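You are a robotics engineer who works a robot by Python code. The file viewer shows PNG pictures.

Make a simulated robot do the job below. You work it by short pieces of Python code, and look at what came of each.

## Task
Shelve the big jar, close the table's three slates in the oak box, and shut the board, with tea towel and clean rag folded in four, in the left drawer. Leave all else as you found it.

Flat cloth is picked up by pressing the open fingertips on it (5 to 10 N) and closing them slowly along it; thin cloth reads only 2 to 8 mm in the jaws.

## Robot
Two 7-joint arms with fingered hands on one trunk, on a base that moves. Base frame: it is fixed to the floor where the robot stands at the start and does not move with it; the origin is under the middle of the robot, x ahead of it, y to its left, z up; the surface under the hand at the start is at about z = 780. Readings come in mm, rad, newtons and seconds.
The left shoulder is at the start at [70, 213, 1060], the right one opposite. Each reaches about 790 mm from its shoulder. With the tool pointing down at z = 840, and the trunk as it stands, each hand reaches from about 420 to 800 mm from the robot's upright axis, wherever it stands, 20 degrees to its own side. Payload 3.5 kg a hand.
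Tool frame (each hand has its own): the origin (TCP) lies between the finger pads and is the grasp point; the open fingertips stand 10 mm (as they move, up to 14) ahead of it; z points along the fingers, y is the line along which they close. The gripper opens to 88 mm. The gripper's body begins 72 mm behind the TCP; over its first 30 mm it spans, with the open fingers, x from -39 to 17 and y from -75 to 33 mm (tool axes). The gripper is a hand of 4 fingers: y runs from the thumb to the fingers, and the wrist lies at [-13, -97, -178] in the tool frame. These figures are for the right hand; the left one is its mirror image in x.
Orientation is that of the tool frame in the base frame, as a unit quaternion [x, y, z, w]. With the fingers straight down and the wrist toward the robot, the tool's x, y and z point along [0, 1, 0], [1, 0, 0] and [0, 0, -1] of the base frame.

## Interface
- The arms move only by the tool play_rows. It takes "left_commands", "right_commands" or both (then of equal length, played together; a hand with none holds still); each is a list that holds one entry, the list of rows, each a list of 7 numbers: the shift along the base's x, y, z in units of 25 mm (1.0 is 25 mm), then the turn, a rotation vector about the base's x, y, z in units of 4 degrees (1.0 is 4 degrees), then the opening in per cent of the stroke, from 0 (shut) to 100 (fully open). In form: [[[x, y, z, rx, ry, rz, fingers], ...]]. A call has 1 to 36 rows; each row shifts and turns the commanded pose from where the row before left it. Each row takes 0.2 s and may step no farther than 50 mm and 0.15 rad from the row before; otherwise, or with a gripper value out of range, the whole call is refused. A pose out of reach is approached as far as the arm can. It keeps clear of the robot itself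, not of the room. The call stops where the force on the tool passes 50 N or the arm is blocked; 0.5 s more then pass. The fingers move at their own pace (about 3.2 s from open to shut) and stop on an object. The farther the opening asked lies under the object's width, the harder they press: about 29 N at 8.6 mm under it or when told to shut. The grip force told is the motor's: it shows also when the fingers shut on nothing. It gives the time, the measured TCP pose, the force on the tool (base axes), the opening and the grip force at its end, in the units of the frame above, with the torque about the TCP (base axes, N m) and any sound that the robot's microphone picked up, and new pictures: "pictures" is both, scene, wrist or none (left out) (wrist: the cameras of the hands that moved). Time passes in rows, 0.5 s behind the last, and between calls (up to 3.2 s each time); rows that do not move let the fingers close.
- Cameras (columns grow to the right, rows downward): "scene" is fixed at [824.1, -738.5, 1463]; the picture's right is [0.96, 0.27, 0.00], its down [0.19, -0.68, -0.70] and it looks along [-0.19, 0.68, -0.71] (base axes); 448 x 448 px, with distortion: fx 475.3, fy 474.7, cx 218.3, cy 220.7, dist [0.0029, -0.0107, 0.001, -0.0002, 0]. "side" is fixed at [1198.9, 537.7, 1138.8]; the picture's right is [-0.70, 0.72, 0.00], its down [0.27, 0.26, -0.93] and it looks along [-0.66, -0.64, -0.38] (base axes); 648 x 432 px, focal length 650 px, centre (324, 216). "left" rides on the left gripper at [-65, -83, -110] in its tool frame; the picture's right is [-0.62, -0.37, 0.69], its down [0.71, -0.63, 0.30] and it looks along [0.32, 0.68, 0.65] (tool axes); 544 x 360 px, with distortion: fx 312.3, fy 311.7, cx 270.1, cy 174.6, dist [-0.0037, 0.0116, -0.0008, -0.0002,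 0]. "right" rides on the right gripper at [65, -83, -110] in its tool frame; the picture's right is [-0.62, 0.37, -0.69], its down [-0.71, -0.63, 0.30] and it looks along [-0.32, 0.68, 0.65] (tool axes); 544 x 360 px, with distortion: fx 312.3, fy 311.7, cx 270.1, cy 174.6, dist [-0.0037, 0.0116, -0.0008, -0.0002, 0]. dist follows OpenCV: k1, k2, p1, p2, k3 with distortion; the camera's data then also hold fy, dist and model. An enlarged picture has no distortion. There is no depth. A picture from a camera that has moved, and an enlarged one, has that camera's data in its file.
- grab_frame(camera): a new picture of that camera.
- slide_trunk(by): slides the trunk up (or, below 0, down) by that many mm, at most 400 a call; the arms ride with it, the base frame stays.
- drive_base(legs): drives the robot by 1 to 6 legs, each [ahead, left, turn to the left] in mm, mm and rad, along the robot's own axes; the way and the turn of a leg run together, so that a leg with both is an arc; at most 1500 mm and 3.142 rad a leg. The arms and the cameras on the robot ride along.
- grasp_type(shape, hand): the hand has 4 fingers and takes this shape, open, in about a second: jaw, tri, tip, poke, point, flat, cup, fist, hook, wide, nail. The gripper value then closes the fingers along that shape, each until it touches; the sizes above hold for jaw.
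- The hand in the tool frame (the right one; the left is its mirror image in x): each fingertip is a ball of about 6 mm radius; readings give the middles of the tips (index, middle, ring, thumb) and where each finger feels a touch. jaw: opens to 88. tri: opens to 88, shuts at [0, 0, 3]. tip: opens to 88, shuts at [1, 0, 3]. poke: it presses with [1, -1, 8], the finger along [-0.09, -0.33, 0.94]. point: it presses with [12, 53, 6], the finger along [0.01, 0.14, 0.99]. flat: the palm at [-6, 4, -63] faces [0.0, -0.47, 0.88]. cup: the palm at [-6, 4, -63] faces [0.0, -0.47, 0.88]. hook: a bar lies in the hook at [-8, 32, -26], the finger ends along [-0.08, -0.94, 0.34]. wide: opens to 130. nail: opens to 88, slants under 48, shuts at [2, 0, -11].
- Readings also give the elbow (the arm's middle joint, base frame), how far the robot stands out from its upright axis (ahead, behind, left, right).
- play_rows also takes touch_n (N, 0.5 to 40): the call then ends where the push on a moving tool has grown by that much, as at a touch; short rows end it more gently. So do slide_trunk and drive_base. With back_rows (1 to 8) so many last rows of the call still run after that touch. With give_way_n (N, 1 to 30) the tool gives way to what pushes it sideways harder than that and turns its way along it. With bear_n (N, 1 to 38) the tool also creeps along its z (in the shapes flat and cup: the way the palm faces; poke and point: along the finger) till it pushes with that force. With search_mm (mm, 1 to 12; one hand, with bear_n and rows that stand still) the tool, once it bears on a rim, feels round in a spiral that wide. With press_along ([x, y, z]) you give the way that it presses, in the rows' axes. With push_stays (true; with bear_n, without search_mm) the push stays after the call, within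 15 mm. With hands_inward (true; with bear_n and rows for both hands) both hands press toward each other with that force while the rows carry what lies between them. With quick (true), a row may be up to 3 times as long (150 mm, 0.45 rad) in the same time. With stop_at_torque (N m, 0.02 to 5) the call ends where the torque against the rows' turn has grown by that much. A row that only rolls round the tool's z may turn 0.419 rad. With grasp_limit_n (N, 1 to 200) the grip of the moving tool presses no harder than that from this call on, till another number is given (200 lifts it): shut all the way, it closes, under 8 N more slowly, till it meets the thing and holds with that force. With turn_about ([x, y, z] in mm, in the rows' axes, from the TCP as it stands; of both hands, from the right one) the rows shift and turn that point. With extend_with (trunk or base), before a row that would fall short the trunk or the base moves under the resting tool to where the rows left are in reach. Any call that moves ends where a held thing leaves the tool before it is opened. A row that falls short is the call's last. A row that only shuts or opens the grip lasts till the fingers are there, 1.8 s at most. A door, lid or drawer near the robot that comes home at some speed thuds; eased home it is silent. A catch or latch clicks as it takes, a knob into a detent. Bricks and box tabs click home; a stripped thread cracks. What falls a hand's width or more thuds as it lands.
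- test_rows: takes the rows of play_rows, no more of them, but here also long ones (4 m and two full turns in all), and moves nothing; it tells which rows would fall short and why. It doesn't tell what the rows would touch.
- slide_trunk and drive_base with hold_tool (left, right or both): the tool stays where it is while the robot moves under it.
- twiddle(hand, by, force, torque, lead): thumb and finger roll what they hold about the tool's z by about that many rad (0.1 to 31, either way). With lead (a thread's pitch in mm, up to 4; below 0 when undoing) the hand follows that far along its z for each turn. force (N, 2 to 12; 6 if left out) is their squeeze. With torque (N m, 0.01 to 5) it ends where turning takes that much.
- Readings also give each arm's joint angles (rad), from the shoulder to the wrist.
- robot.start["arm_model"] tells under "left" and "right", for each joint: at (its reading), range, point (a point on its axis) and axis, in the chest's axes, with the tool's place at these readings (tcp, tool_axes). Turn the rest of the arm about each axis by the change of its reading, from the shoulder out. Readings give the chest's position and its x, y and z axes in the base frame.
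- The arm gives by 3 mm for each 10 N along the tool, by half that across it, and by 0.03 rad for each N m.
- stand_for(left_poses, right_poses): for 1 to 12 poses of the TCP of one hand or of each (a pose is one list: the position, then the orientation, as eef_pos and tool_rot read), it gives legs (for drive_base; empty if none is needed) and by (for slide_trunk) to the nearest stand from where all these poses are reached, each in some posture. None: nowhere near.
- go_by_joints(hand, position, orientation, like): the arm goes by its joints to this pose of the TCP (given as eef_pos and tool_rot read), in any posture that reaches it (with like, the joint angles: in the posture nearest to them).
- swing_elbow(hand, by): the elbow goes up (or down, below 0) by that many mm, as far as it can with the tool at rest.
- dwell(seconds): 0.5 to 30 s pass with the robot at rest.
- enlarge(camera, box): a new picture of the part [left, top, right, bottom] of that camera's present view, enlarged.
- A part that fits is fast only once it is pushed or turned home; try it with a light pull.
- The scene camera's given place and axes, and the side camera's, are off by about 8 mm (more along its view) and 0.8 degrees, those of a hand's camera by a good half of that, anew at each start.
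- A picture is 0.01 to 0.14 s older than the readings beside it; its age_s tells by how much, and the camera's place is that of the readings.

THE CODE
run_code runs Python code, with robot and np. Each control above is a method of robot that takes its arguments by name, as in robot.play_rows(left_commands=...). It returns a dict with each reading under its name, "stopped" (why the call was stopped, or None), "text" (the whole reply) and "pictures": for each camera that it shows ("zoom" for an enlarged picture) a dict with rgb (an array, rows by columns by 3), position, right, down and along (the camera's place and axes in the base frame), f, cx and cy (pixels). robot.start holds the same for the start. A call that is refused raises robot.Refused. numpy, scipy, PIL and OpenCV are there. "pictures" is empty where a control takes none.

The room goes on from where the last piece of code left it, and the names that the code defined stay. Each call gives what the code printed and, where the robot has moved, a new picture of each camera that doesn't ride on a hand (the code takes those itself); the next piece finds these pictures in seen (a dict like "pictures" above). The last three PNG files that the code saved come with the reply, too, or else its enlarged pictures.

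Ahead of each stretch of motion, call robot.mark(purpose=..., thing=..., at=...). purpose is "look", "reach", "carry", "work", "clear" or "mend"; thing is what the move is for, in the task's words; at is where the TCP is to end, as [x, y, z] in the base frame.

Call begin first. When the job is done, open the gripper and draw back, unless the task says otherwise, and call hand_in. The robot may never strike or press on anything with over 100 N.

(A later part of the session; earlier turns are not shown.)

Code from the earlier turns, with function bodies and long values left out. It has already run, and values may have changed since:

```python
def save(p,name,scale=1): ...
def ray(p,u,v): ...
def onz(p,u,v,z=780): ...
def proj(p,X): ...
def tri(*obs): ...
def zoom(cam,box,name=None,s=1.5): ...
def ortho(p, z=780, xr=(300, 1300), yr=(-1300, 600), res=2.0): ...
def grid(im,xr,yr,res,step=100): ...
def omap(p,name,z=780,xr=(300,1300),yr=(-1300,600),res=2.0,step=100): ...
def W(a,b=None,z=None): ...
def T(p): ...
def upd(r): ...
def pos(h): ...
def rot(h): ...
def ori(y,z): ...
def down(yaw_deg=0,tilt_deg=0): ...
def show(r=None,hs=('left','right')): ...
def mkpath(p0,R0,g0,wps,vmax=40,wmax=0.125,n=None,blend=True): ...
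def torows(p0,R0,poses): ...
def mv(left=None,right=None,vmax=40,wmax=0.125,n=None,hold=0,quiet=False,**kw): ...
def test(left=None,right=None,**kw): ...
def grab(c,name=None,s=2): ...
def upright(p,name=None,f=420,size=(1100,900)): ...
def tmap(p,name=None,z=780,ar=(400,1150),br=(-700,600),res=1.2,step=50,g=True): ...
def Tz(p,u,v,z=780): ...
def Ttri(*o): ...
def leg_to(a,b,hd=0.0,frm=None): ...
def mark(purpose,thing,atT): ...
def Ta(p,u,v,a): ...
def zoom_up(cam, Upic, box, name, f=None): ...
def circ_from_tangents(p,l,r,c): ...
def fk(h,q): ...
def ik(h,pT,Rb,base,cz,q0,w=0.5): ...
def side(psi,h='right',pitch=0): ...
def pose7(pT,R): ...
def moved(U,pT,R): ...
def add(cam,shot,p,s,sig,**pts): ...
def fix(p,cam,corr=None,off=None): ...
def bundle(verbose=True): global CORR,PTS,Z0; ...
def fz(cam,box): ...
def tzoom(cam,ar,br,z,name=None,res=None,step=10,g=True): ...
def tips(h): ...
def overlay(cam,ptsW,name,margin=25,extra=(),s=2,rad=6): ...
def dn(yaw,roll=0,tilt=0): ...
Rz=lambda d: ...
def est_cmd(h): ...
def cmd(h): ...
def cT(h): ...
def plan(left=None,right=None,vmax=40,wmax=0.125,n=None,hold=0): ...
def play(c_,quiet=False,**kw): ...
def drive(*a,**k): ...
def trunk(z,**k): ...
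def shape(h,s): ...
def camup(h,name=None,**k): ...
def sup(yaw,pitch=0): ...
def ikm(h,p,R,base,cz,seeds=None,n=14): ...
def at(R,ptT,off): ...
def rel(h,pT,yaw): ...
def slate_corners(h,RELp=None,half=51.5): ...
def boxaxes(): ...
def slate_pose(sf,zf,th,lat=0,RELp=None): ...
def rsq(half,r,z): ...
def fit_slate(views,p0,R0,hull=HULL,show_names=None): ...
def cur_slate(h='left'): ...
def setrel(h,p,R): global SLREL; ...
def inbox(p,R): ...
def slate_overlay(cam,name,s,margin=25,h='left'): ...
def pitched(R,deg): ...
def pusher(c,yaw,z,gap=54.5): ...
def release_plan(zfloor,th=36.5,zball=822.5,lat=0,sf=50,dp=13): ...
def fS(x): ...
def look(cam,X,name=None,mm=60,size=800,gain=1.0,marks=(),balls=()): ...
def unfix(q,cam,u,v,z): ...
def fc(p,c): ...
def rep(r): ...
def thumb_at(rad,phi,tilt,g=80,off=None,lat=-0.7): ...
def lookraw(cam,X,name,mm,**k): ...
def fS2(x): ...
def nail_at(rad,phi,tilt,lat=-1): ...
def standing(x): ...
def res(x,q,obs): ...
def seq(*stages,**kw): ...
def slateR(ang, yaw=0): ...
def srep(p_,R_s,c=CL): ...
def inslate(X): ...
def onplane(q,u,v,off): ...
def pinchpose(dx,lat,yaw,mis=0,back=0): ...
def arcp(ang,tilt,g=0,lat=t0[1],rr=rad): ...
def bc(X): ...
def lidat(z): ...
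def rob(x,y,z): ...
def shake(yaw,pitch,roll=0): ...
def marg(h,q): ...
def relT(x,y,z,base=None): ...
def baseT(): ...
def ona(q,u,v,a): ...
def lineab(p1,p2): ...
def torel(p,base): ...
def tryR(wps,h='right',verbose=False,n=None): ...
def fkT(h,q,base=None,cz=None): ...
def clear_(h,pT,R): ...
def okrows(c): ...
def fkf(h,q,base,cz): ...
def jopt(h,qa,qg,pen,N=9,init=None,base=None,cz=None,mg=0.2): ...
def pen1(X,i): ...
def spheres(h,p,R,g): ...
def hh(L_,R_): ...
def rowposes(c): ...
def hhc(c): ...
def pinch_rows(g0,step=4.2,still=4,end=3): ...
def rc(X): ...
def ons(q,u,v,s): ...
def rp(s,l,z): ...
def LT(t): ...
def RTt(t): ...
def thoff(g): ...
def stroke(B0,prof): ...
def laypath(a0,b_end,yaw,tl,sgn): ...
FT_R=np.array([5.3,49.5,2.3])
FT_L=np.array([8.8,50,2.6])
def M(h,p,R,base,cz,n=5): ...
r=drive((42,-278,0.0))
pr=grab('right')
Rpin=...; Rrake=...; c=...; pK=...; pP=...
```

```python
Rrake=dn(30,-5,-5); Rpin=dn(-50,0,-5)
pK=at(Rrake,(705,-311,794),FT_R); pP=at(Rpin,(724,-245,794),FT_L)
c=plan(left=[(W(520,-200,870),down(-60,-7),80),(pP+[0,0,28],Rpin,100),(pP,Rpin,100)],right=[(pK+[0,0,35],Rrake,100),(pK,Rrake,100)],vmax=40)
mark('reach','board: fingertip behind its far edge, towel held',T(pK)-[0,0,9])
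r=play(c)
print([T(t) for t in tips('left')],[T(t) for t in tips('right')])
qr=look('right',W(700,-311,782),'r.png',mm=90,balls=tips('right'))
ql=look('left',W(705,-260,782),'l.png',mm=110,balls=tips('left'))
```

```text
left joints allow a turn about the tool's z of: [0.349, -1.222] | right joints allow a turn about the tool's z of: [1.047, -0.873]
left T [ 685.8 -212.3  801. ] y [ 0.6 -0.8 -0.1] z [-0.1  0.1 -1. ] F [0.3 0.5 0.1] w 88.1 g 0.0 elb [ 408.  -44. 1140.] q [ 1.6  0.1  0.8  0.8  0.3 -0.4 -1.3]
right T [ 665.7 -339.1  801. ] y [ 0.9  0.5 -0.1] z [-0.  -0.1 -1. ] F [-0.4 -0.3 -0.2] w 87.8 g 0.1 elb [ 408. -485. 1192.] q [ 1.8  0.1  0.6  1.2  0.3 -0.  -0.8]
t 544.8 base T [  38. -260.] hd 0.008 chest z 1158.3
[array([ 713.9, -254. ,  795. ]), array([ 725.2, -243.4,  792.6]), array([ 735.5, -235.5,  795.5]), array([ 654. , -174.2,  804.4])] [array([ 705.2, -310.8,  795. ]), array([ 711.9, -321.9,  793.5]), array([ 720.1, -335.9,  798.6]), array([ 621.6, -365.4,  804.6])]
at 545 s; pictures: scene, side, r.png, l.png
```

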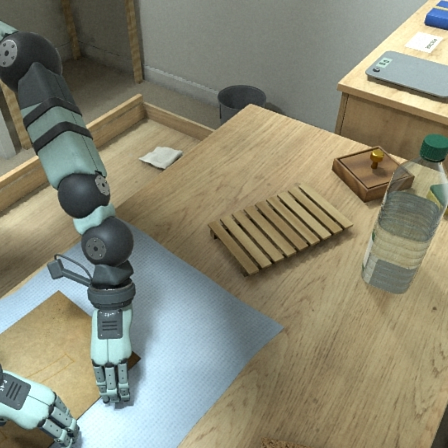

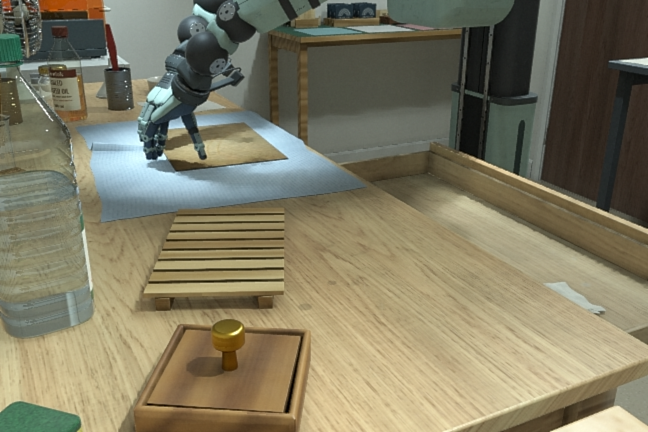

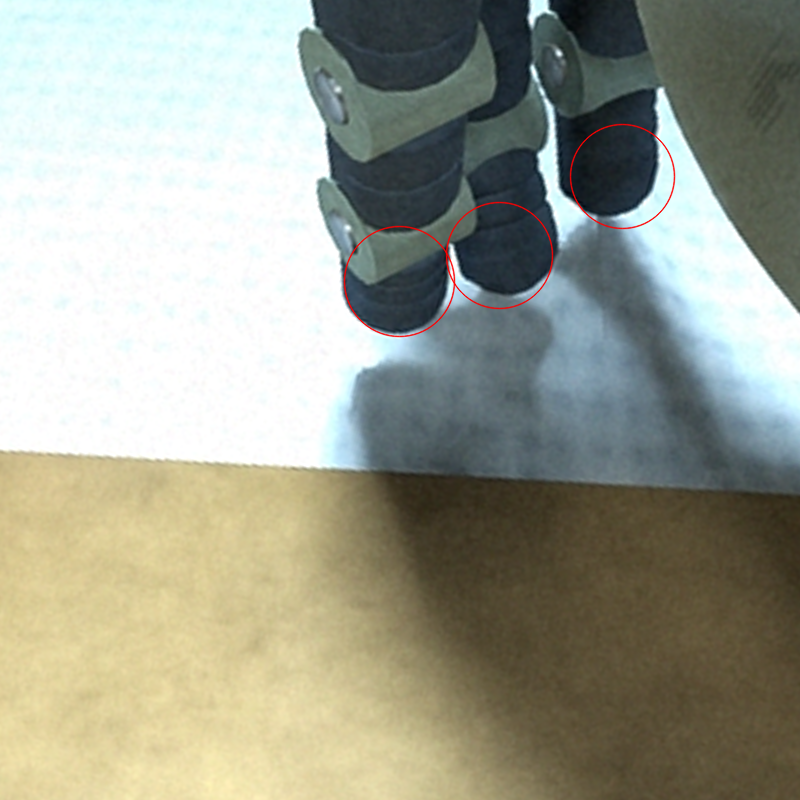

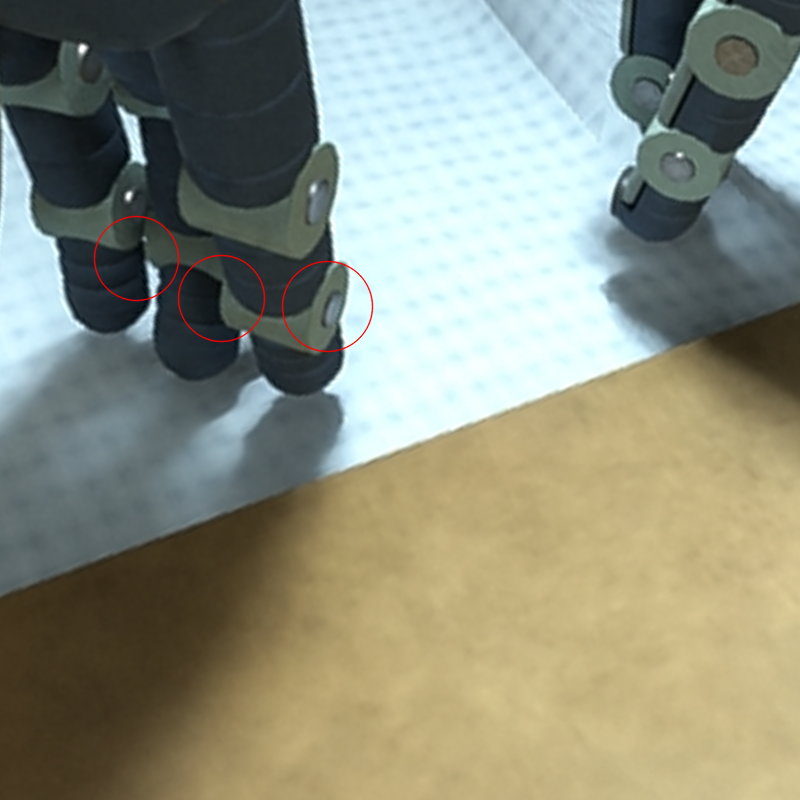

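```python
r=play({'left_commands':[[[0,0,-3/25,0,0,0,100]]+[[0,0,0,0,0,0,100]]*6]},bear_n=6,press_along=[0,0,-1],push_stays=True)
Rrake=dn(30,-11,-5)
c=seq(dict(right=[(at(Rrake,(703,-311,790),FT_R),Rrake,100)],n=2),dict(right=[(at(Rrake,(702,-311,781),FT_R),Rrake,100)],n=4))
r=play(c,touch_n=2)
print([T(t) for t in tips('left')],[T(t) for t in tips('right')],cT('right'))
print([l for l in r['text'].split('\n') if 'touch' in l or 'press' in l])
```

```text
left joints allow a turn about the tool's z of: [0.175, -1.222]
left T [ 686.4 -213.1  794.8] y [ 0.6 -0.8 -0.1] z [-0.   0.1 -1. ] F [-1.3  1.5  6.6] w 87.5 g 0.1 elb [ 407.  -45. 1134.] q [ 1.6  0.1  0.8  0.8  0.3 -0.4 -1.3]
t 546.7 base T [  38. -260.] hd 0.008 chest z 1158.4
STOPPED: stopped in row 6 (right hand): the force on the tool changed by as much as was asked; the commanded pose now lies on the row's line, as far along as the tool got
right joints allow a turn about the tool's z of: [1.047, -1.047] | stopped in row 6 (right hand): the force on the tool changed by as much as was asked; the commanded pose now lies on the row's line, as far along as the tool got
right T [ 662.4 -339.   789.7] y [ 0.9  0.5 -0.1] z [ 0.  -0.2 -1. ] F [-0.5  0.   0.4] w 87.9 g 0.1 elb [ 409. -468. 1188.] q [ 1.8  0.   0.5  1.2  0.3  0.1 -0.8]
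t 548.7 base T [  38. -259.] hd 0.008 chest z 1158.4
[array([ 714.5, -254.7,  789.9]), array([ 726.6, -246. ,  788.2]), array([ 736.1, -236.2,  790.5]), array([ 654.5, -174.8,  798.1])] [array([ 702.1, -310.9,  783.3]), array([ 708.9, -322.1,  783.1]), array([ 716.9, -335.5,  789.9]), array([ 618.4, -365.4,  793.3])] [ 662.4 -339.   789.7]
['left_still pressing with: 6']
at 549 s; pictures: scene, side
```

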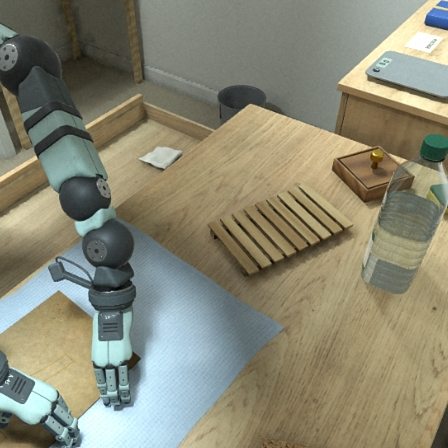

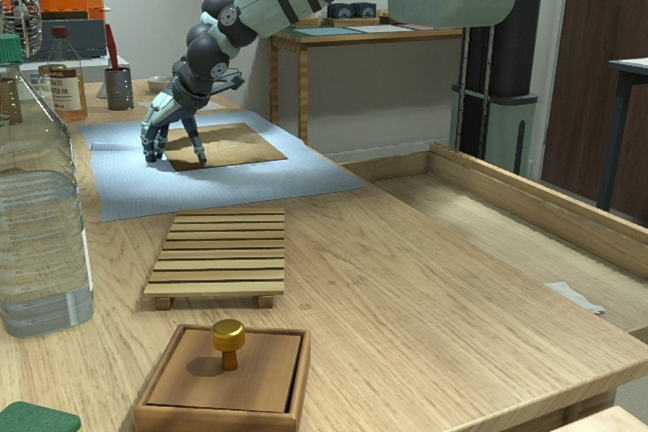

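```python
p0=cT('right')
mark('work','board: slide it to overhang the table edge',p0+[-130,0,0.5])
c=seq(dict(right=[(W(p0+[-5,0,0.6]),Rrake,100)],n=1),dict(right=[(W(p0+[-60,0,0.6]),Rrake,100)],n=6))
r=play(c)
print([T(t) for t in tips('right')])
qr=look('right',W(640,-311,782),'r.png',mm=110,balls=tips('right'))
tzoom('side',(340,900),(-640,100),780,'t_side.png',step=20)
```

```text
right joints allow a turn about the tool's z of: [1.396, -1.571]
right T [ 602.4 -338.7  791.5] y [ 0.9  0.5 -0.1] z [ 0.  -0.2 -1. ] F [ 1.5 -0.6  2.3] w 88.1 g 0.0 elb [ 404. -482. 1217.] q [ 1.9  0.1  0.5  1.6  0.4  0.3 -0.7]
t 550.5 base T [  38. -259.] hd 0.008 chest z 1158.5
[array([ 643. , -309.4,  784.3]), array([ 651.1, -321.8,  786.6]), array([ 656.8, -335.3,  792. ]), array([ 559. , -363.1,  794.4])]
at 551 s; pictures: scene, side, r.png, t_side.png
```

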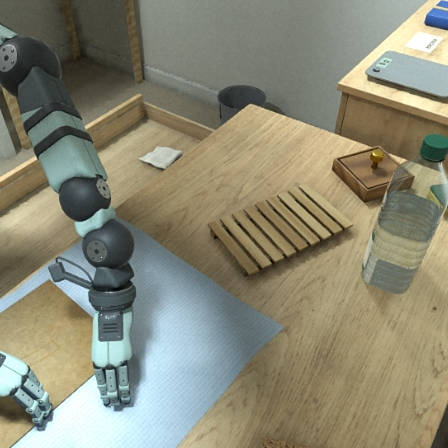

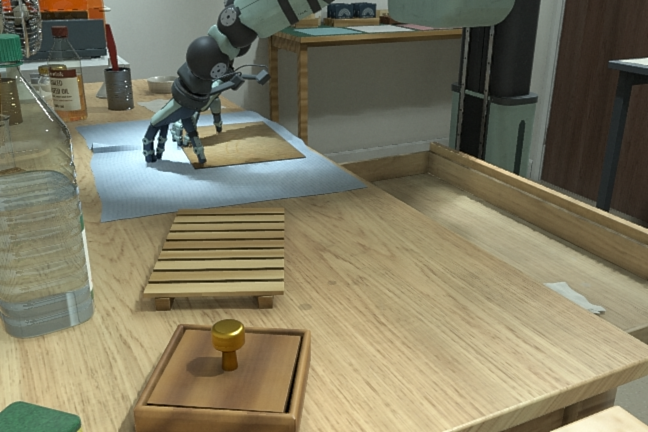

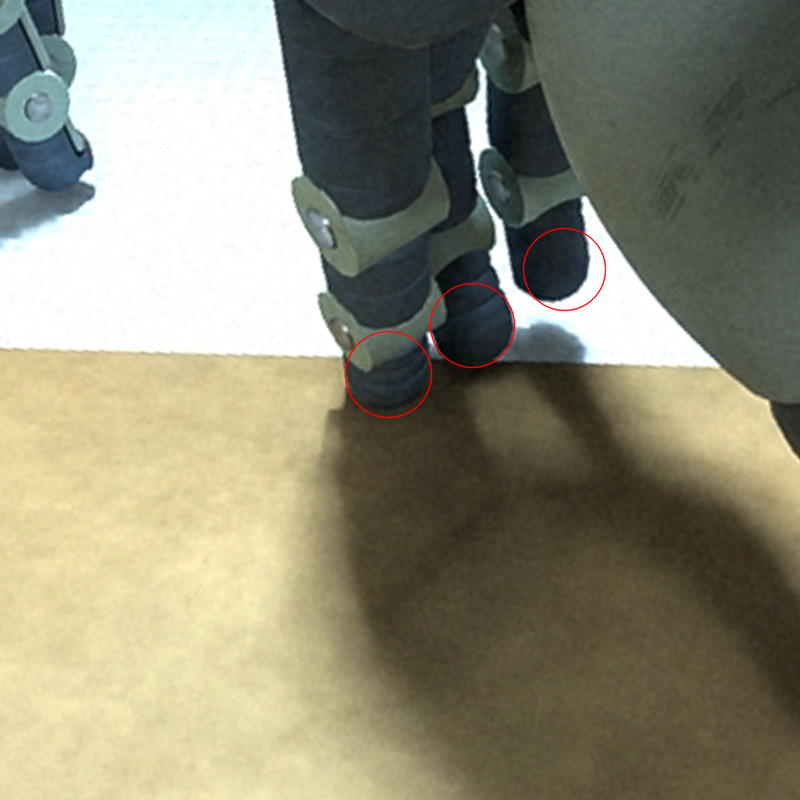

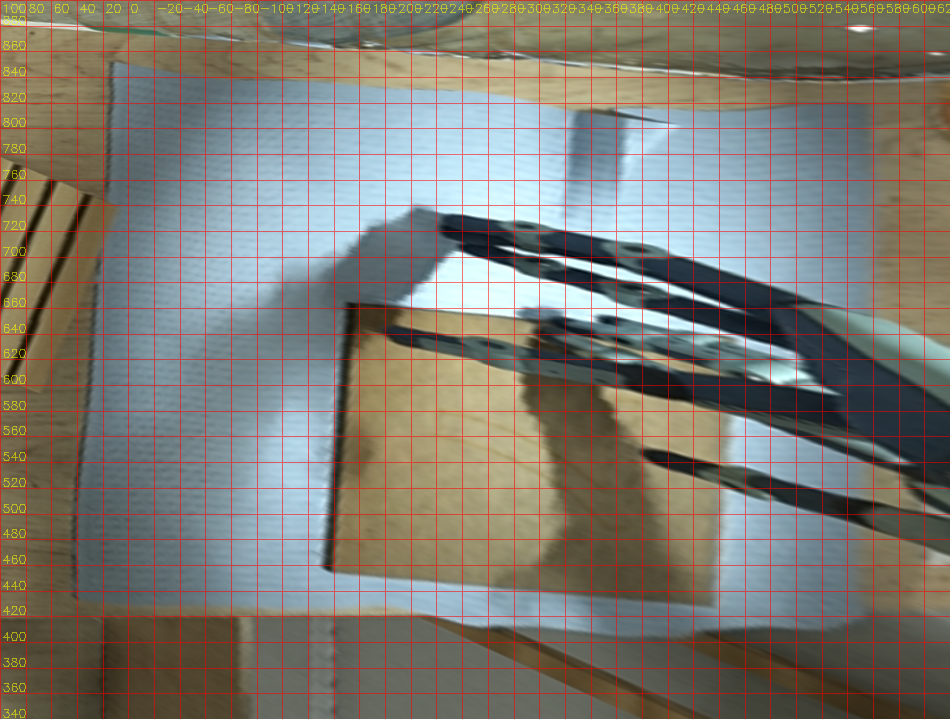

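```python
p0=cT('right')
c=seq(dict(right=[(W(p0),Rrake,100)],n=2),dict(right=[(W(p0+[-84,13,0]),Rrake,100)],n=10))
r=play(c,bear_n=4,press_along=[0,0,-1])
print([T(t) for t in tips('right')])
qr=look('right',W(560,-300,782),'r.png',mm=110,balls=tips('right'))
tzoom('side',(320,900),(-640,100),780,'t_side.png',step=20)
```

```text
right joints allow a turn about the tool's z of: [1.222, -2.967]
right T [ 520.  -325.4  794.6] y [ 0.9  0.5 -0.1] z [ 0.  -0.2 -1. ] F [ 1.4 -0.9  8. ] w 84.6 g 0.1 elb [ 400. -475. 1237.] q [ 1.9  0.1  0.6  1.9  0.5  0.5 -0.5]
t 553.4 base T [  38. -260.] hd 0.008 chest z 1158.4
[array([ 552.9, -302.9,  787.3]), array([ 568.4, -308.9,  789.3]), array([ 574.4, -322.1,  795.6]), array([ 475.8, -350.3,  797.3])]
at 553 s; pictures: scene, side, r.png, t_side.png
```

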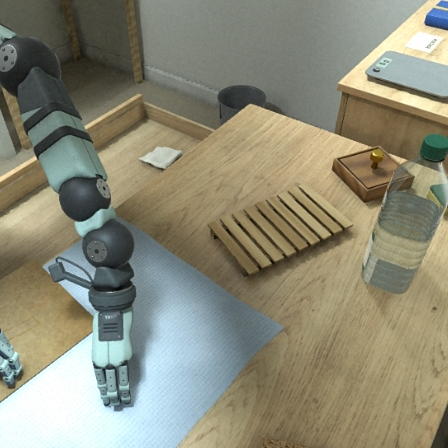

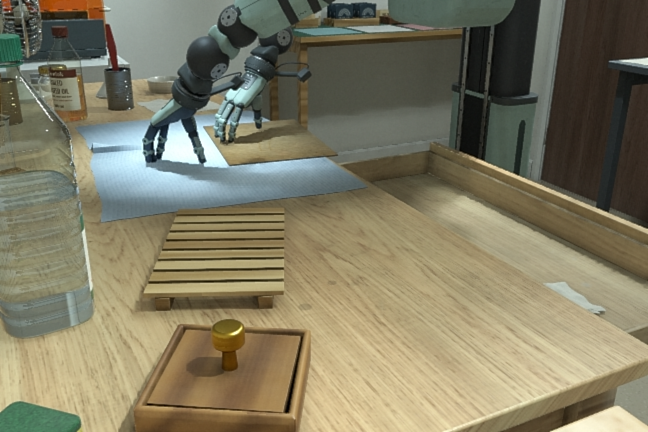

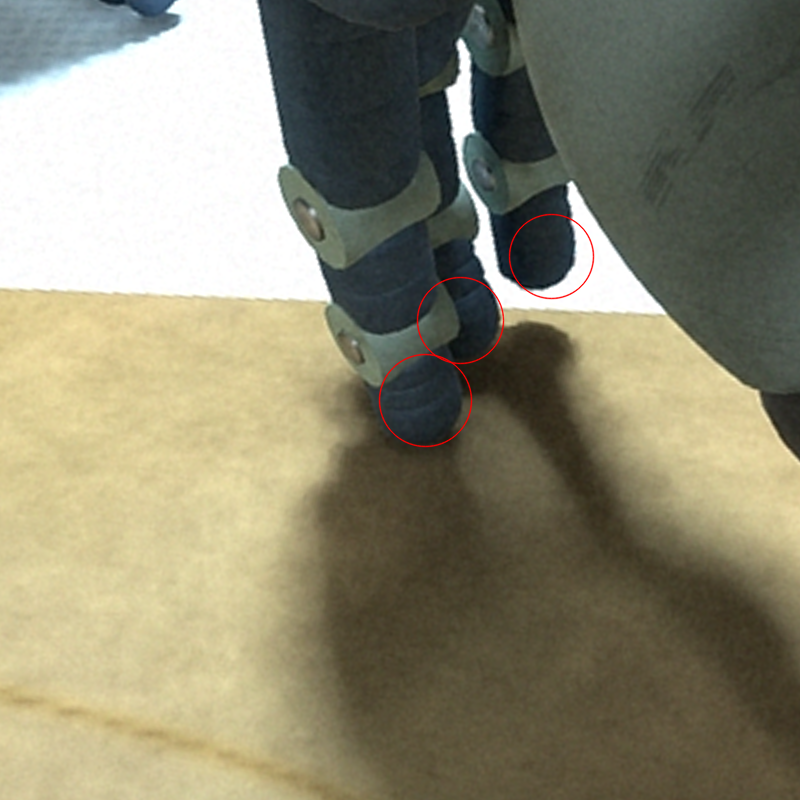

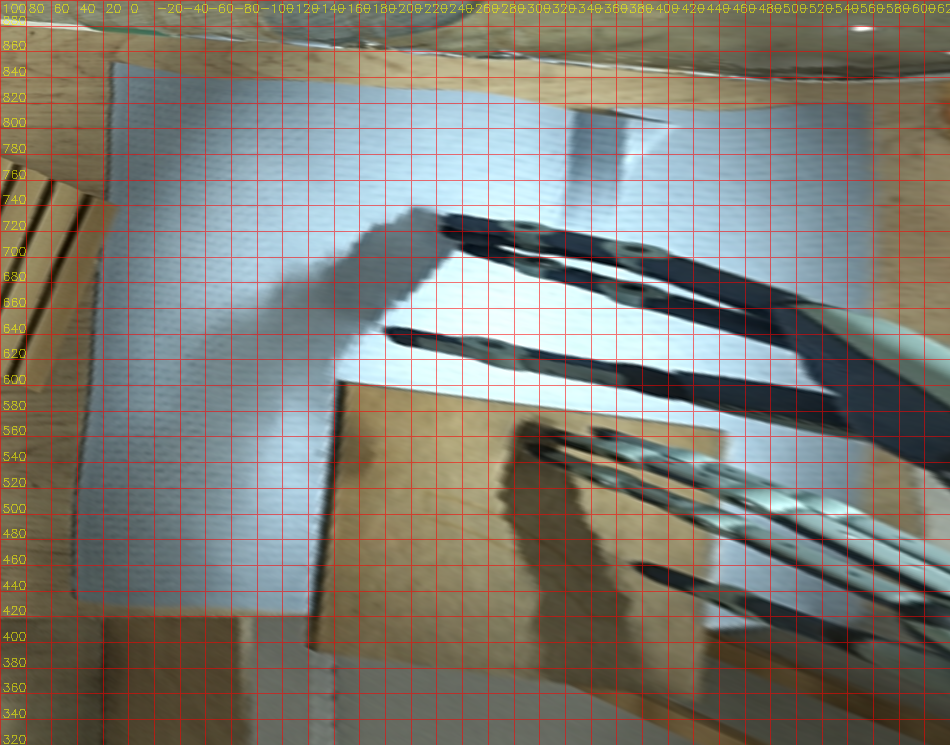

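```python
p0=cT('right')
c=plan(right=[(W(p0+[-21,3,0]),Rrake,100)],n=4)
r=play(c,bear_n=5,press_along=[0,0,-1])
tzoom('side',(320,700),(-640,-40),780,'t_side.png',step=20)
pr=grab('right','r.png',1.6)
```

```text
right joints allow a turn about the tool's z of: [1.222, -2.793]
right T [ 498.3 -322.2  795.6] y [ 0.9  0.5 -0.1] z [ 0.  -0.2 -1. ] F [ 0.8 -1.   6.7] w 84.4 g 0.0 elb [ 398. -471. 1241.] q [ 1.9  0.   0.6  2.   0.5  0.6 -0.4]
t 554.7 base T [  38. -259.] hd 0.008 chest z 1158.3
at 555 s; pictures: scene, side, t_side.png, r.png
```

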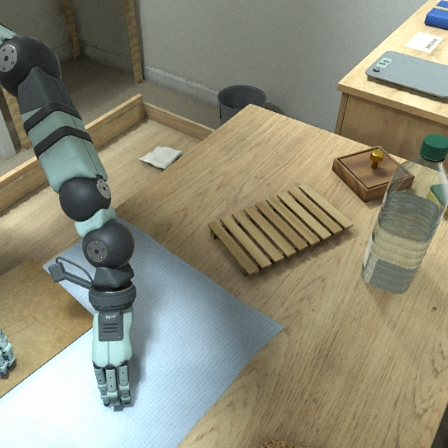

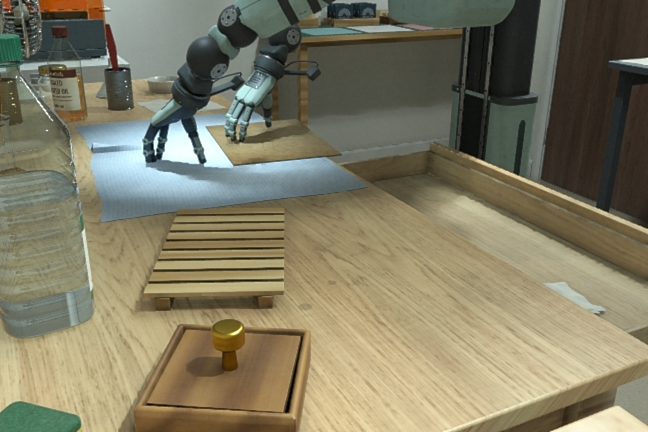

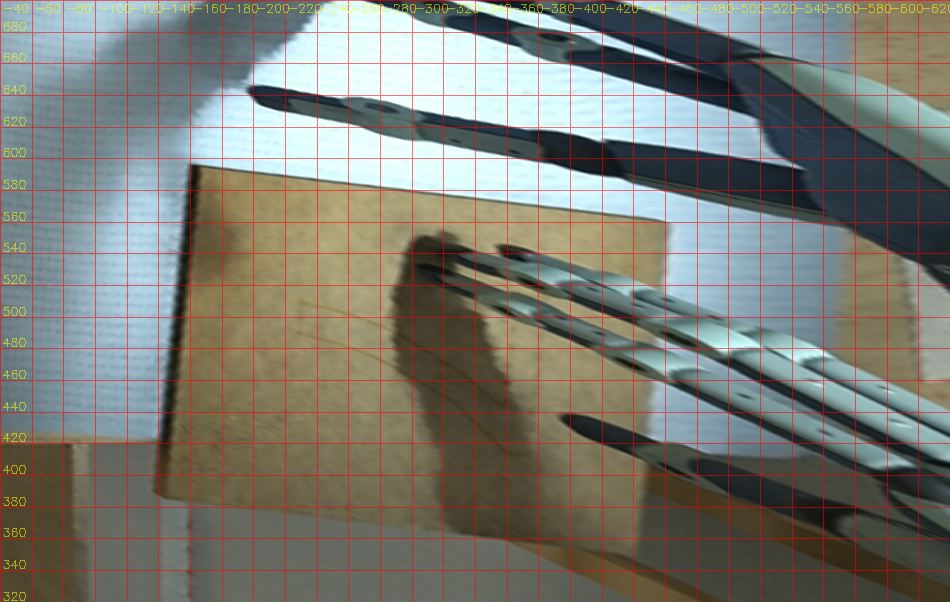

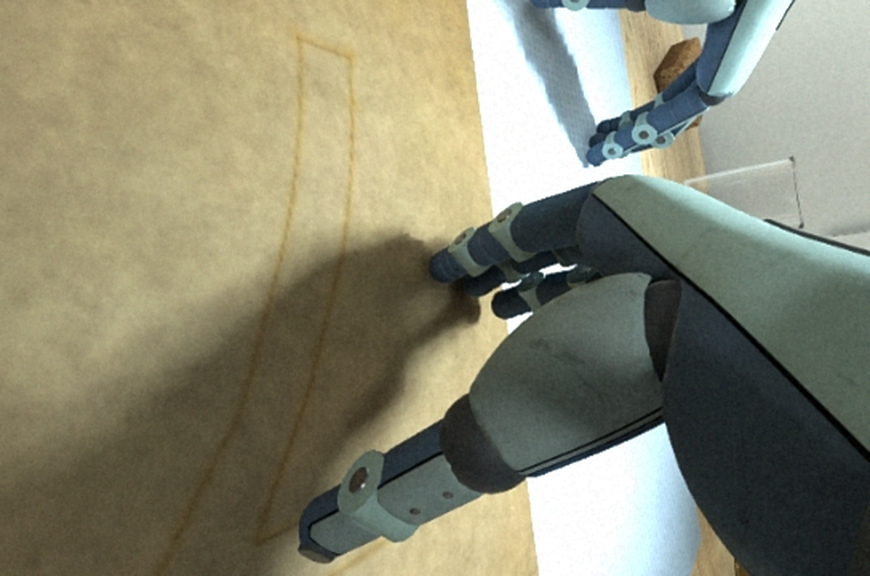

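```python
from scipy.spatial.transform import Rotation as Rot, Slerp
fax=np.array([0,0.478,0.878]); al=np.degrees(np.arctan2(0.478,0.878))
def fpose(yaw,dip,roll):
    # forearm axis at table yaw, dipping by dip; roll about it (0: thumb below/behind, +-180: thumb on top)
    R0=down(yaw,90-al-dip)
    return R0*Rot.from_rotvec(np.radians(roll)*fax/np.linalg.norm(fax))
print((fpose(-12,al,-180)*sup(-12,0).inv()).magnitude(),(fpose(-50,66.4,0)*down(-50,-5).inv()).magnitude())
print('handshake y (T):',T(W(0,0,0)+100*fpose(0,30,-90).apply([0,1,0]))-T(W(0,0,0)))
def suppath(P,A0,A1,N,g):
    # P: control points (Bezier), A: (yaw,dip,roll)
    out=[]
    for i in range(1,N+1):
        t=i/N; pts=[np.array(p,float) for p in P]
        while len(pts)>1: pts=[(1-t)*a+t*b for a,b in zip(pts,pts[1:])]
        A=[(1-t)*a+t*b for a,b in zip(A0,A1)]
        out.append((W(pts[0]),fpose(*A),g))
    return out
pL=cT('left'); pR=cT('right')
wl=suppath([pL+[0,0,30],(640,-170,930),(400,-170,940),(300,-255,850),(318,-262,784)],(-50,66.4,0),(-12,al,-180),26,45)
c=seq(dict(left=[(W(pL+[0,0,30]),Rpin,100)],right=[(W(pR+[0,0,30]),Rrake,100)],n=2),dict(left=wl,right=[(W(540,-420,870),down(20,0),80),(W(590,-560,880),down(5,0),58)],n=27))
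A=np.array(c['left_commands'][0]); print(np.linalg.norm(A[:,:3],axis=1).max()*25,np.linalg.norm(A[:,3:6],axis=1).max()*4)
print(okrows(c),min(hhc(c)))
```

```text
7.596108288712161e-16 0.0006157836745777514
handshake y (T): [ 41.4  87.8 -23.9]
21.70966446368839 8.17309280407202
(False, 'left hand would fall short: row 17, 18, 19, 20, 22, 23, 24, 25, 26, 27, 28 (row 17: joint 4 at its end (1 is at the shoulder); short by 4.0 mm and 0.017 rad; the last pose is in reach with the trunk moved by 50.0 mm; with extend_with the robot looks for a place from which the rows are in reach)') 94
at 555 s; pictures: scene, side
```

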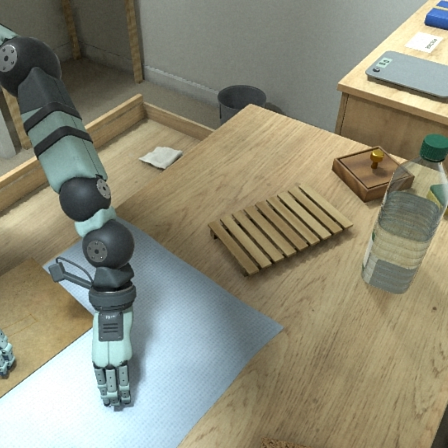

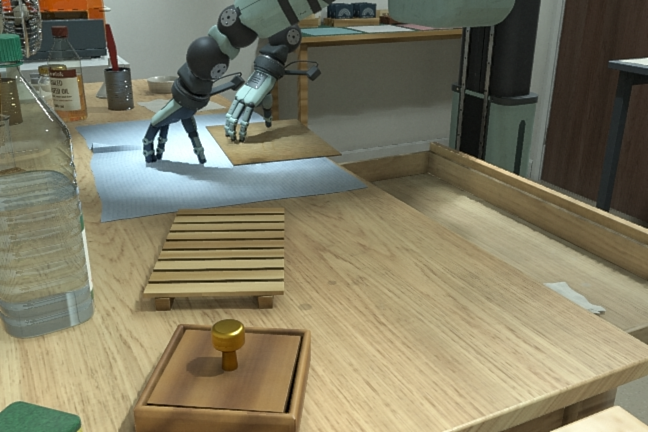

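```python
B=baseT(); print(B)
B=(38,-259,0.008)
for cz in (1220,1260):
    print(cz,[M('left',p,R,B,cz,n=6) for p,R in [((325,-272,784),sup(-12,0)),((390,-285,782),sup(-12,0)),((385,-270,850),sup(-12,-5)),((240,-75,830),sup(-5,0)),((240,-75,720),sup(-5,10)),((300,-75,700),sup(-5,15)),((240,-75,695),sup(-5,25))]])
```

```text
(np.float64(37.930987184066346), np.float64(-259.47849662590966), 0.007999999999999952)
1220 [(0.08, 0.0), (0.19, 0.0), (0.03, 0.0), (0.02, 0.0), (0.02, 0.0), (0.32, 0.0), (0.31, 0.0)]
1260 [(0.18, 0.0), (0.32, 0.0), (0.13, 0.0), (0.02, 0.0), (0.11, 0.0), (0.46, 0.0), (0.49, 0.0)]
at 555 s; pictures: none, as the robot has not moved
```

```python
for B,cz in [((-70,-259,0.008),1160),((-70,-259,0.008),1200),((-110,-259,0.008),1160)]:
    print(B,cz,[M('left',p,R,B,cz,n=6) for p,R in [((325,-272,784),sup(-12,0)),((390,-285,782),sup(-12,0)),((385,-270,850),sup(-12,-5)),((260,-75,830),sup(-5,0)),((260,-75,720),sup(-5,10)),((300,-75,700),sup(-5,15)),((240,-75,695),sup(-5,25))]])
for B,cz in [((-70,-270,0.0),1160),((-70,-270,0.0),1080),((-20,-270,0.0),1160)]:
    print(B,cz,[M(h,p,R,B,cz,n=6) for h,p,R in [('left',(640,0,790),down(0,0)),('right',(615,-555,790),down(0,0)),('left',(680,0,1000),down(0,10)),('right',(680,-555,1000),down(0,10)),('left',(450,0,795),down(0,20)),('right',(450,-555,795),down(0,20))]])
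```

```text
(-70, -259, 0.008) 1160 [(0.48, 0.0), (0.59, 0.0), (0.54, 0.0), (0.02, 0.0), (0.19, 0.0), (0.49, 0.0), (0.36, 0.0)]
(-70, -259, 0.008) 1200 [(0.46, 0.0), (0.62, 0.0), (0.57, 0.0), (0.02, 0.0), (0.34, 0.0), (0.66, 0.0), (0.51, 0.0)]
(-110, -259, 0.008) 1160 [(0.6, 0.0), (0.68, 0.0), (0.61, 0.0), (0.02, 0.0), (0.47, 0.0), (0.56, 0.0), (0.42, 0.0)]
(-70, -270, 0.0) 1160 [(0.5, 0.0), (0.74, 0.0), (0.69, 0.0), (0.71, 0.0), (0.6, 0.0), (0.62, 0.0)]
(-70, -270, 0.0) 1080 [(0.68, 0.0), (0.79, 0.0), (0.64, 0.0), (0.66, 0.0), (0.41, 0.0), (0.43, 0.0)]
(-20, -270, 0.0) 1160 [(0.8, 0.0), (0.9, 0.0), (0.86, 0.0), (0.87, 0.0), (0.45, 0.0), (0.47, 0.0)]
at 555 s; pictures: none, as the robot has not moved
```

```python
PS=[((325,-272,784),sup(-12,0)),((390,-285,782),sup(-12,0)),((380,-260,840),sup(-10,-5)),((215,-90,830),sup(-5,0)),((215,-80,810),sup(-5,20)),((300,-75,720),sup(-5,12)),((330,-75,700),sup(-5,15)),((250,-75,720),sup(-5,30))]
for B,cz in [((-200,-259,0.008),1160),((-240,-259,0.008),1160),((-170,-259,0.008),1220)]:
    print(B,cz,[M('left',p,R,B,cz,n=6) for p,R in PS])
```

```text
(-200, -259, 0.008) 1160 [(0.71, 0.0), (0.6, 0.0), (0.72, 0.0), (0.1, 0.0), (0.24, 0.0), (0.74, 0.0), (0.92, 0.0), (0.64, 0.0)]
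(-240, -259, 0.008) 1160 [(0.68, 0.0), (0.53, 0.0), (0.67, 0.0), (0.33, 0.0), (0.37, 0.0), (0.88, 0.0), (1.0, 0.0), (0.69, 0.0)]
(-170, -259, 0.008) 1220 [(0.66, 0.0), (0.56, 0.0), (0.69, 0.0), (0.09, 0.0), (0.32, 0.0), (0.89, 0.0), (1.05, 0.0), (0.74, 0.0)]
at 555 s; pictures: none, as the robot has not moved
```

```python
pL=cT('left'); pR=cT('right')
wl=suppath([pL+[0,0,30],(660,-200,900),(610,-230,890),(595,-266,850)],(-50,66.4,0),(-12,al,-180),26,45)
c=seq(dict(left=[(W(pL+[0,0,30]),Rpin,100)],right=[(W(pR+[0,0,30]),Rrake,100)],n=2),dict(left=wl,right=[(W(520,-450,870),down(20,0),80),(W(570,-560,890),down(5,0),58)],n=26))
A=np.array(c['left_commands'][0]); print(np.linalg.norm(A[:,:3],axis=1).max()*25,np.linalg.norm(A[:,3:6],axis=1).max()*4)
print(okrows(c),hhc(c))
```

```text
15.0 8.500226354624697
(True, 'every row is in reach') [94, 94, 96, 100, 105, 111, 118, 125, 134, 143, 153, 157, 162, 166, 172, 177, 183, 189, 195, 195, 193, 192, 191, 191, 192, 193, 195, 197]
at 555 s; pictures: scene, side
```

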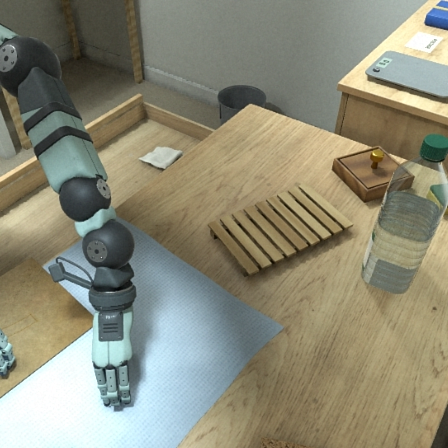

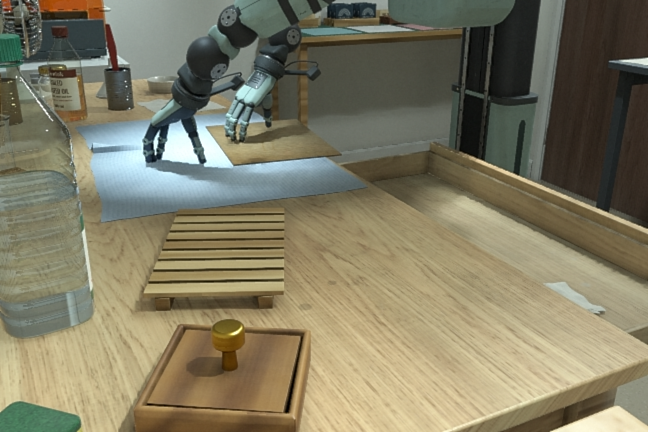

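```python
ps=grab('side')
print([Tz(ps,u,v,0) for u,v in [(603,212),(560,190),(640,220),(530,182)]])
mark('reach','board: its overhanging near edge',(390,-280,782))
r=play(c)
grab('left','l.png',1.6); grab('right','r.png',1.6)
```

```text
[array([-1471.5, -1066.6,     0. ]), array([-1512.7, -1382.9,     0. ]), array([-1546.,  -922.,     0.]), array([-1460.9, -1546. ,     0. ])]
left joints allow a turn about the tool's z of: [2.094, -2.793] | right joints allow a turn about the tool's z of: [2.269, -3.84]
left T [ 593.6 -264.5  848.2] y [ 0. -0. -1.] z [ 1.  -0.2  0. ] F [ 0.7  1.3 -0.4] w 39.6 g 0.0 elb [ 358.   39. 1019.] q [1.1 0.4 1.5 1.8 0.2 1.2 1.8]
right T [ 568.9 -559.6  887.8] y [ 1.   0.1 -0. ] z [-0. -0. -1.] F [-0.1 -0.3  0.1] w 50.5 g 0.1 elb [ 300. -664. 1290.] q [ 2.3  0.7  0.2  1.9  0.3  0.2 -0.7]
t 561.5 base T [  38. -260.] hd 0.008 chest z 1158.0
at 562 s; pictures: scene, side, l.png, r.png
```

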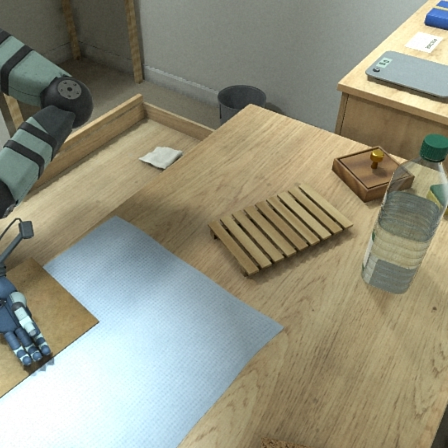

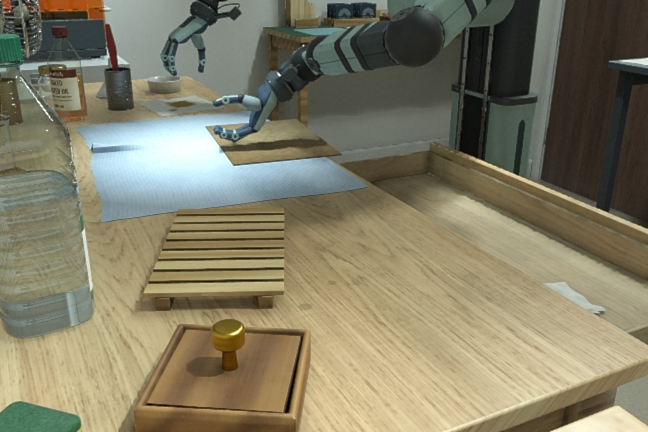

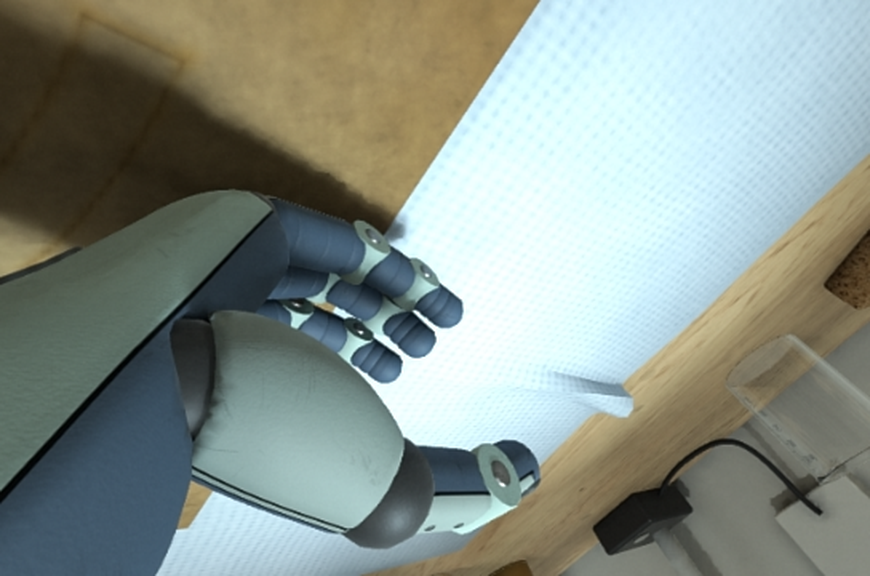

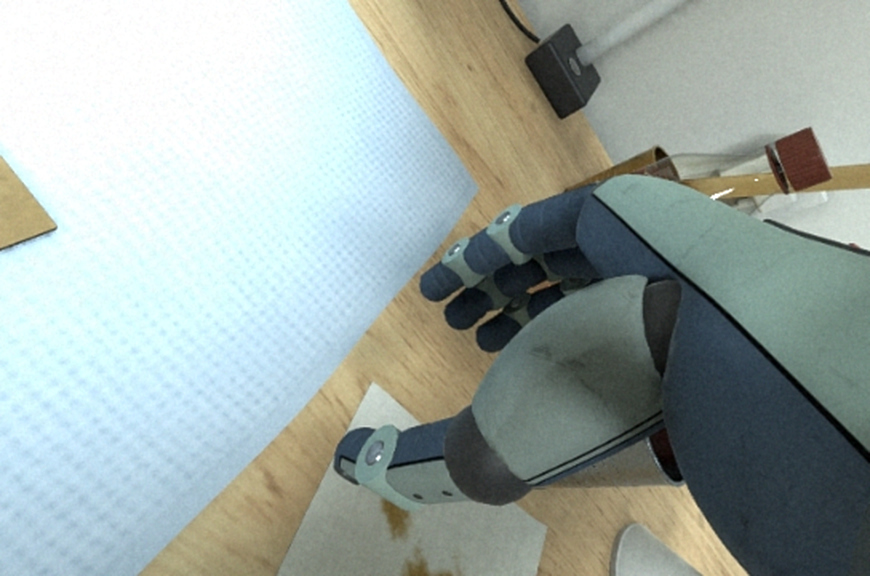

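```python
pr=grab('right')
TRE=[Tz(pr,u/1.6,v/1.6,778) for u,v in [(478,187),(420,272),(360,340),(280,437),(138,575),(352,0)]]
print('towel right edge',TRE); print('stained corner',Tz(pr,373/1.6,383/1.6,778),Tz(pr,278/1.6,575/1.6,778)); print('board corner',Tz(pr,56/1.6,229/1.6,781))
r=drive((-232,-259,0.008))
pl=grab('left','l.png',1.6); pr=grab('right','r.png',1.6)
```

```text
towel right edge [array([ 821.1, -572.5,  778. ]), array([ 708.3, -579.7,  778. ]), array([ 637.9, -577.5,  778. ]), array([ 569.8, -577.4,  778. ]), array([ 500.7, -569.2,  778. ]), array([ 822.5, -408.7,  778. ])]
stained corner [ 626.2 -599.1  778. ] [ 529.4 -615.7  778. ]
board corner [ 562.7 -454.9  781. ]
left T [ 326.2 -264.1  848.2] y [ 0. -0. -1.] z [ 1.  -0.2  0. ] F [ 0.7  1.3 -0.6] w 39.6 g 0.2 elb [  91.   41. 1019.] q [1.1 0.4 1.5 1.8 0.2 1.2 1.8]
right T [ 300.6 -558.6  888.2] y [ 1.   0.1 -0. ] z [-0. -0. -1.] F [-0.3 -0.1  0. ] w 50.5 g 0.0 elb [  32. -663. 1290.] q [ 2.3  0.7  0.2  1.9  0.3  0.2 -0.7]
t 564.0 base T [-223. -261.] hd -0.001 chest z 1158.0
stands out [590.0, 260.0, 360.0, 480.0]
at 564 s; pictures: scene, side, l.png, r.png
```

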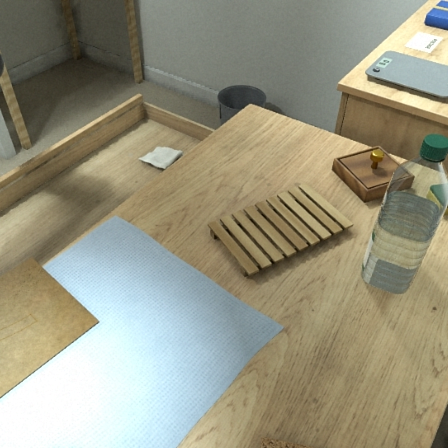

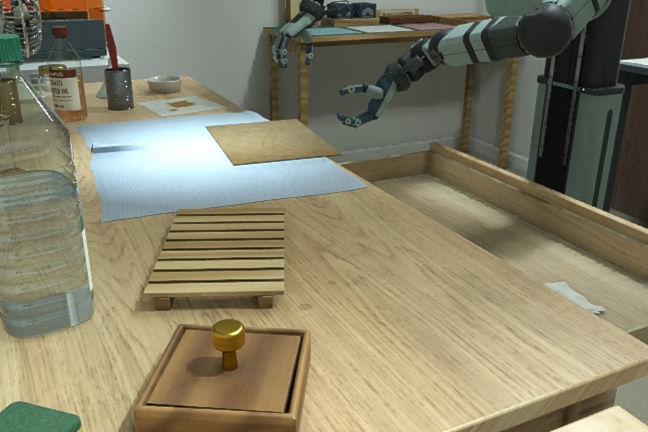

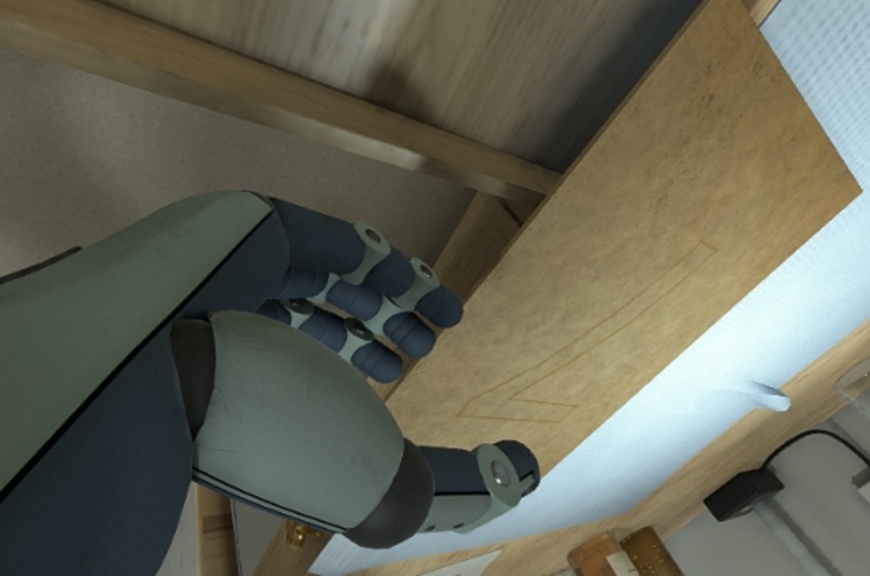

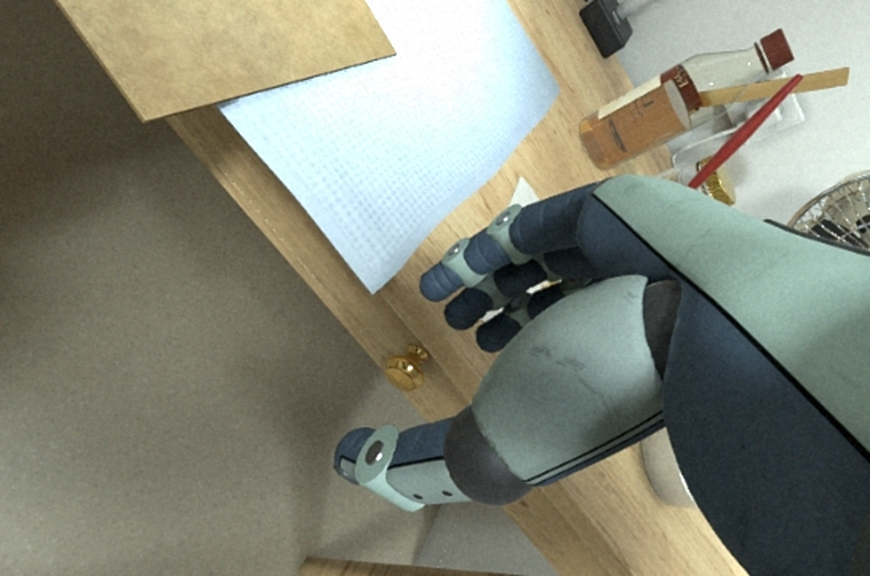

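```python
print('R near-right',Tz(pr,142/1.6,121/1.6,781),'far-right',Tz(pr,396/1.6,54/1.6,781),'near edge',Tz(pr,58/1.6,0,781))
print('towel near-right',Tz(pr,372/1.6,293/1.6,776),'hem',Tz(pr,218/1.6,105/1.6,776),'far right',Tz(pr,560/1.6,92/1.6,778))
print('L near edge',[Tz(pl,u/1.6,v/1.6,783) for u,v in [(710,0),(565,178),(470,300),(388,402)]],'far-left',Tz(pl,862/1.6,190/1.6,783))
print('drawer right wall top inner/outer',[Tz(pl,u/1.6,v/1.6,727) for u,v in [(560,173),(545,193),(60,0),(0,20)]])
psc=grab('scene')
print('scene left corners',Tz(psc,37,260,781),Tz(psc,98.5,322,781))
```

```text
R near-right [ 354.3 -430.2  781. ] far-right [ 558.6 -454.8  781. ] near edge [ 362.3 -373.4  781. ]
towel near-right [ 399.5 -564.7  776. ] hem [ 398.4 -435.4  776. ] far right [ 808.5 -574.1  778. ]
L near edge [array([ 401., -136.,  783.]), array([ 391.4, -213.4,  783. ]), array([ 385.2, -283.3,  783. ]), array([ 376.9, -358.1,  783. ])] far-left [ 625.3 -151.8  783. ]
drawer right wall top inner/outer [array([ 446.8, -226.1,  727. ]), array([ 445.9, -239.9,  727. ]), array([ 218.1, -234.8,  727. ]), array([ 204.8, -247.1,  727. ])]
scene left corners [ 419.4 -144.8  781. ] [ 610.4 -172.8  781. ]
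at 564 s; pictures: none, as the robot has not moved
```

```python
tzoom('side',(320,660),(-500,-100),781,'t_side.png',step=20)
tzoom('scene',(320,660),(-400,-100),781,'t_scene.png',step=20)
```

```text
at 564 s; pictures: t_side.png, t_scene.png
```

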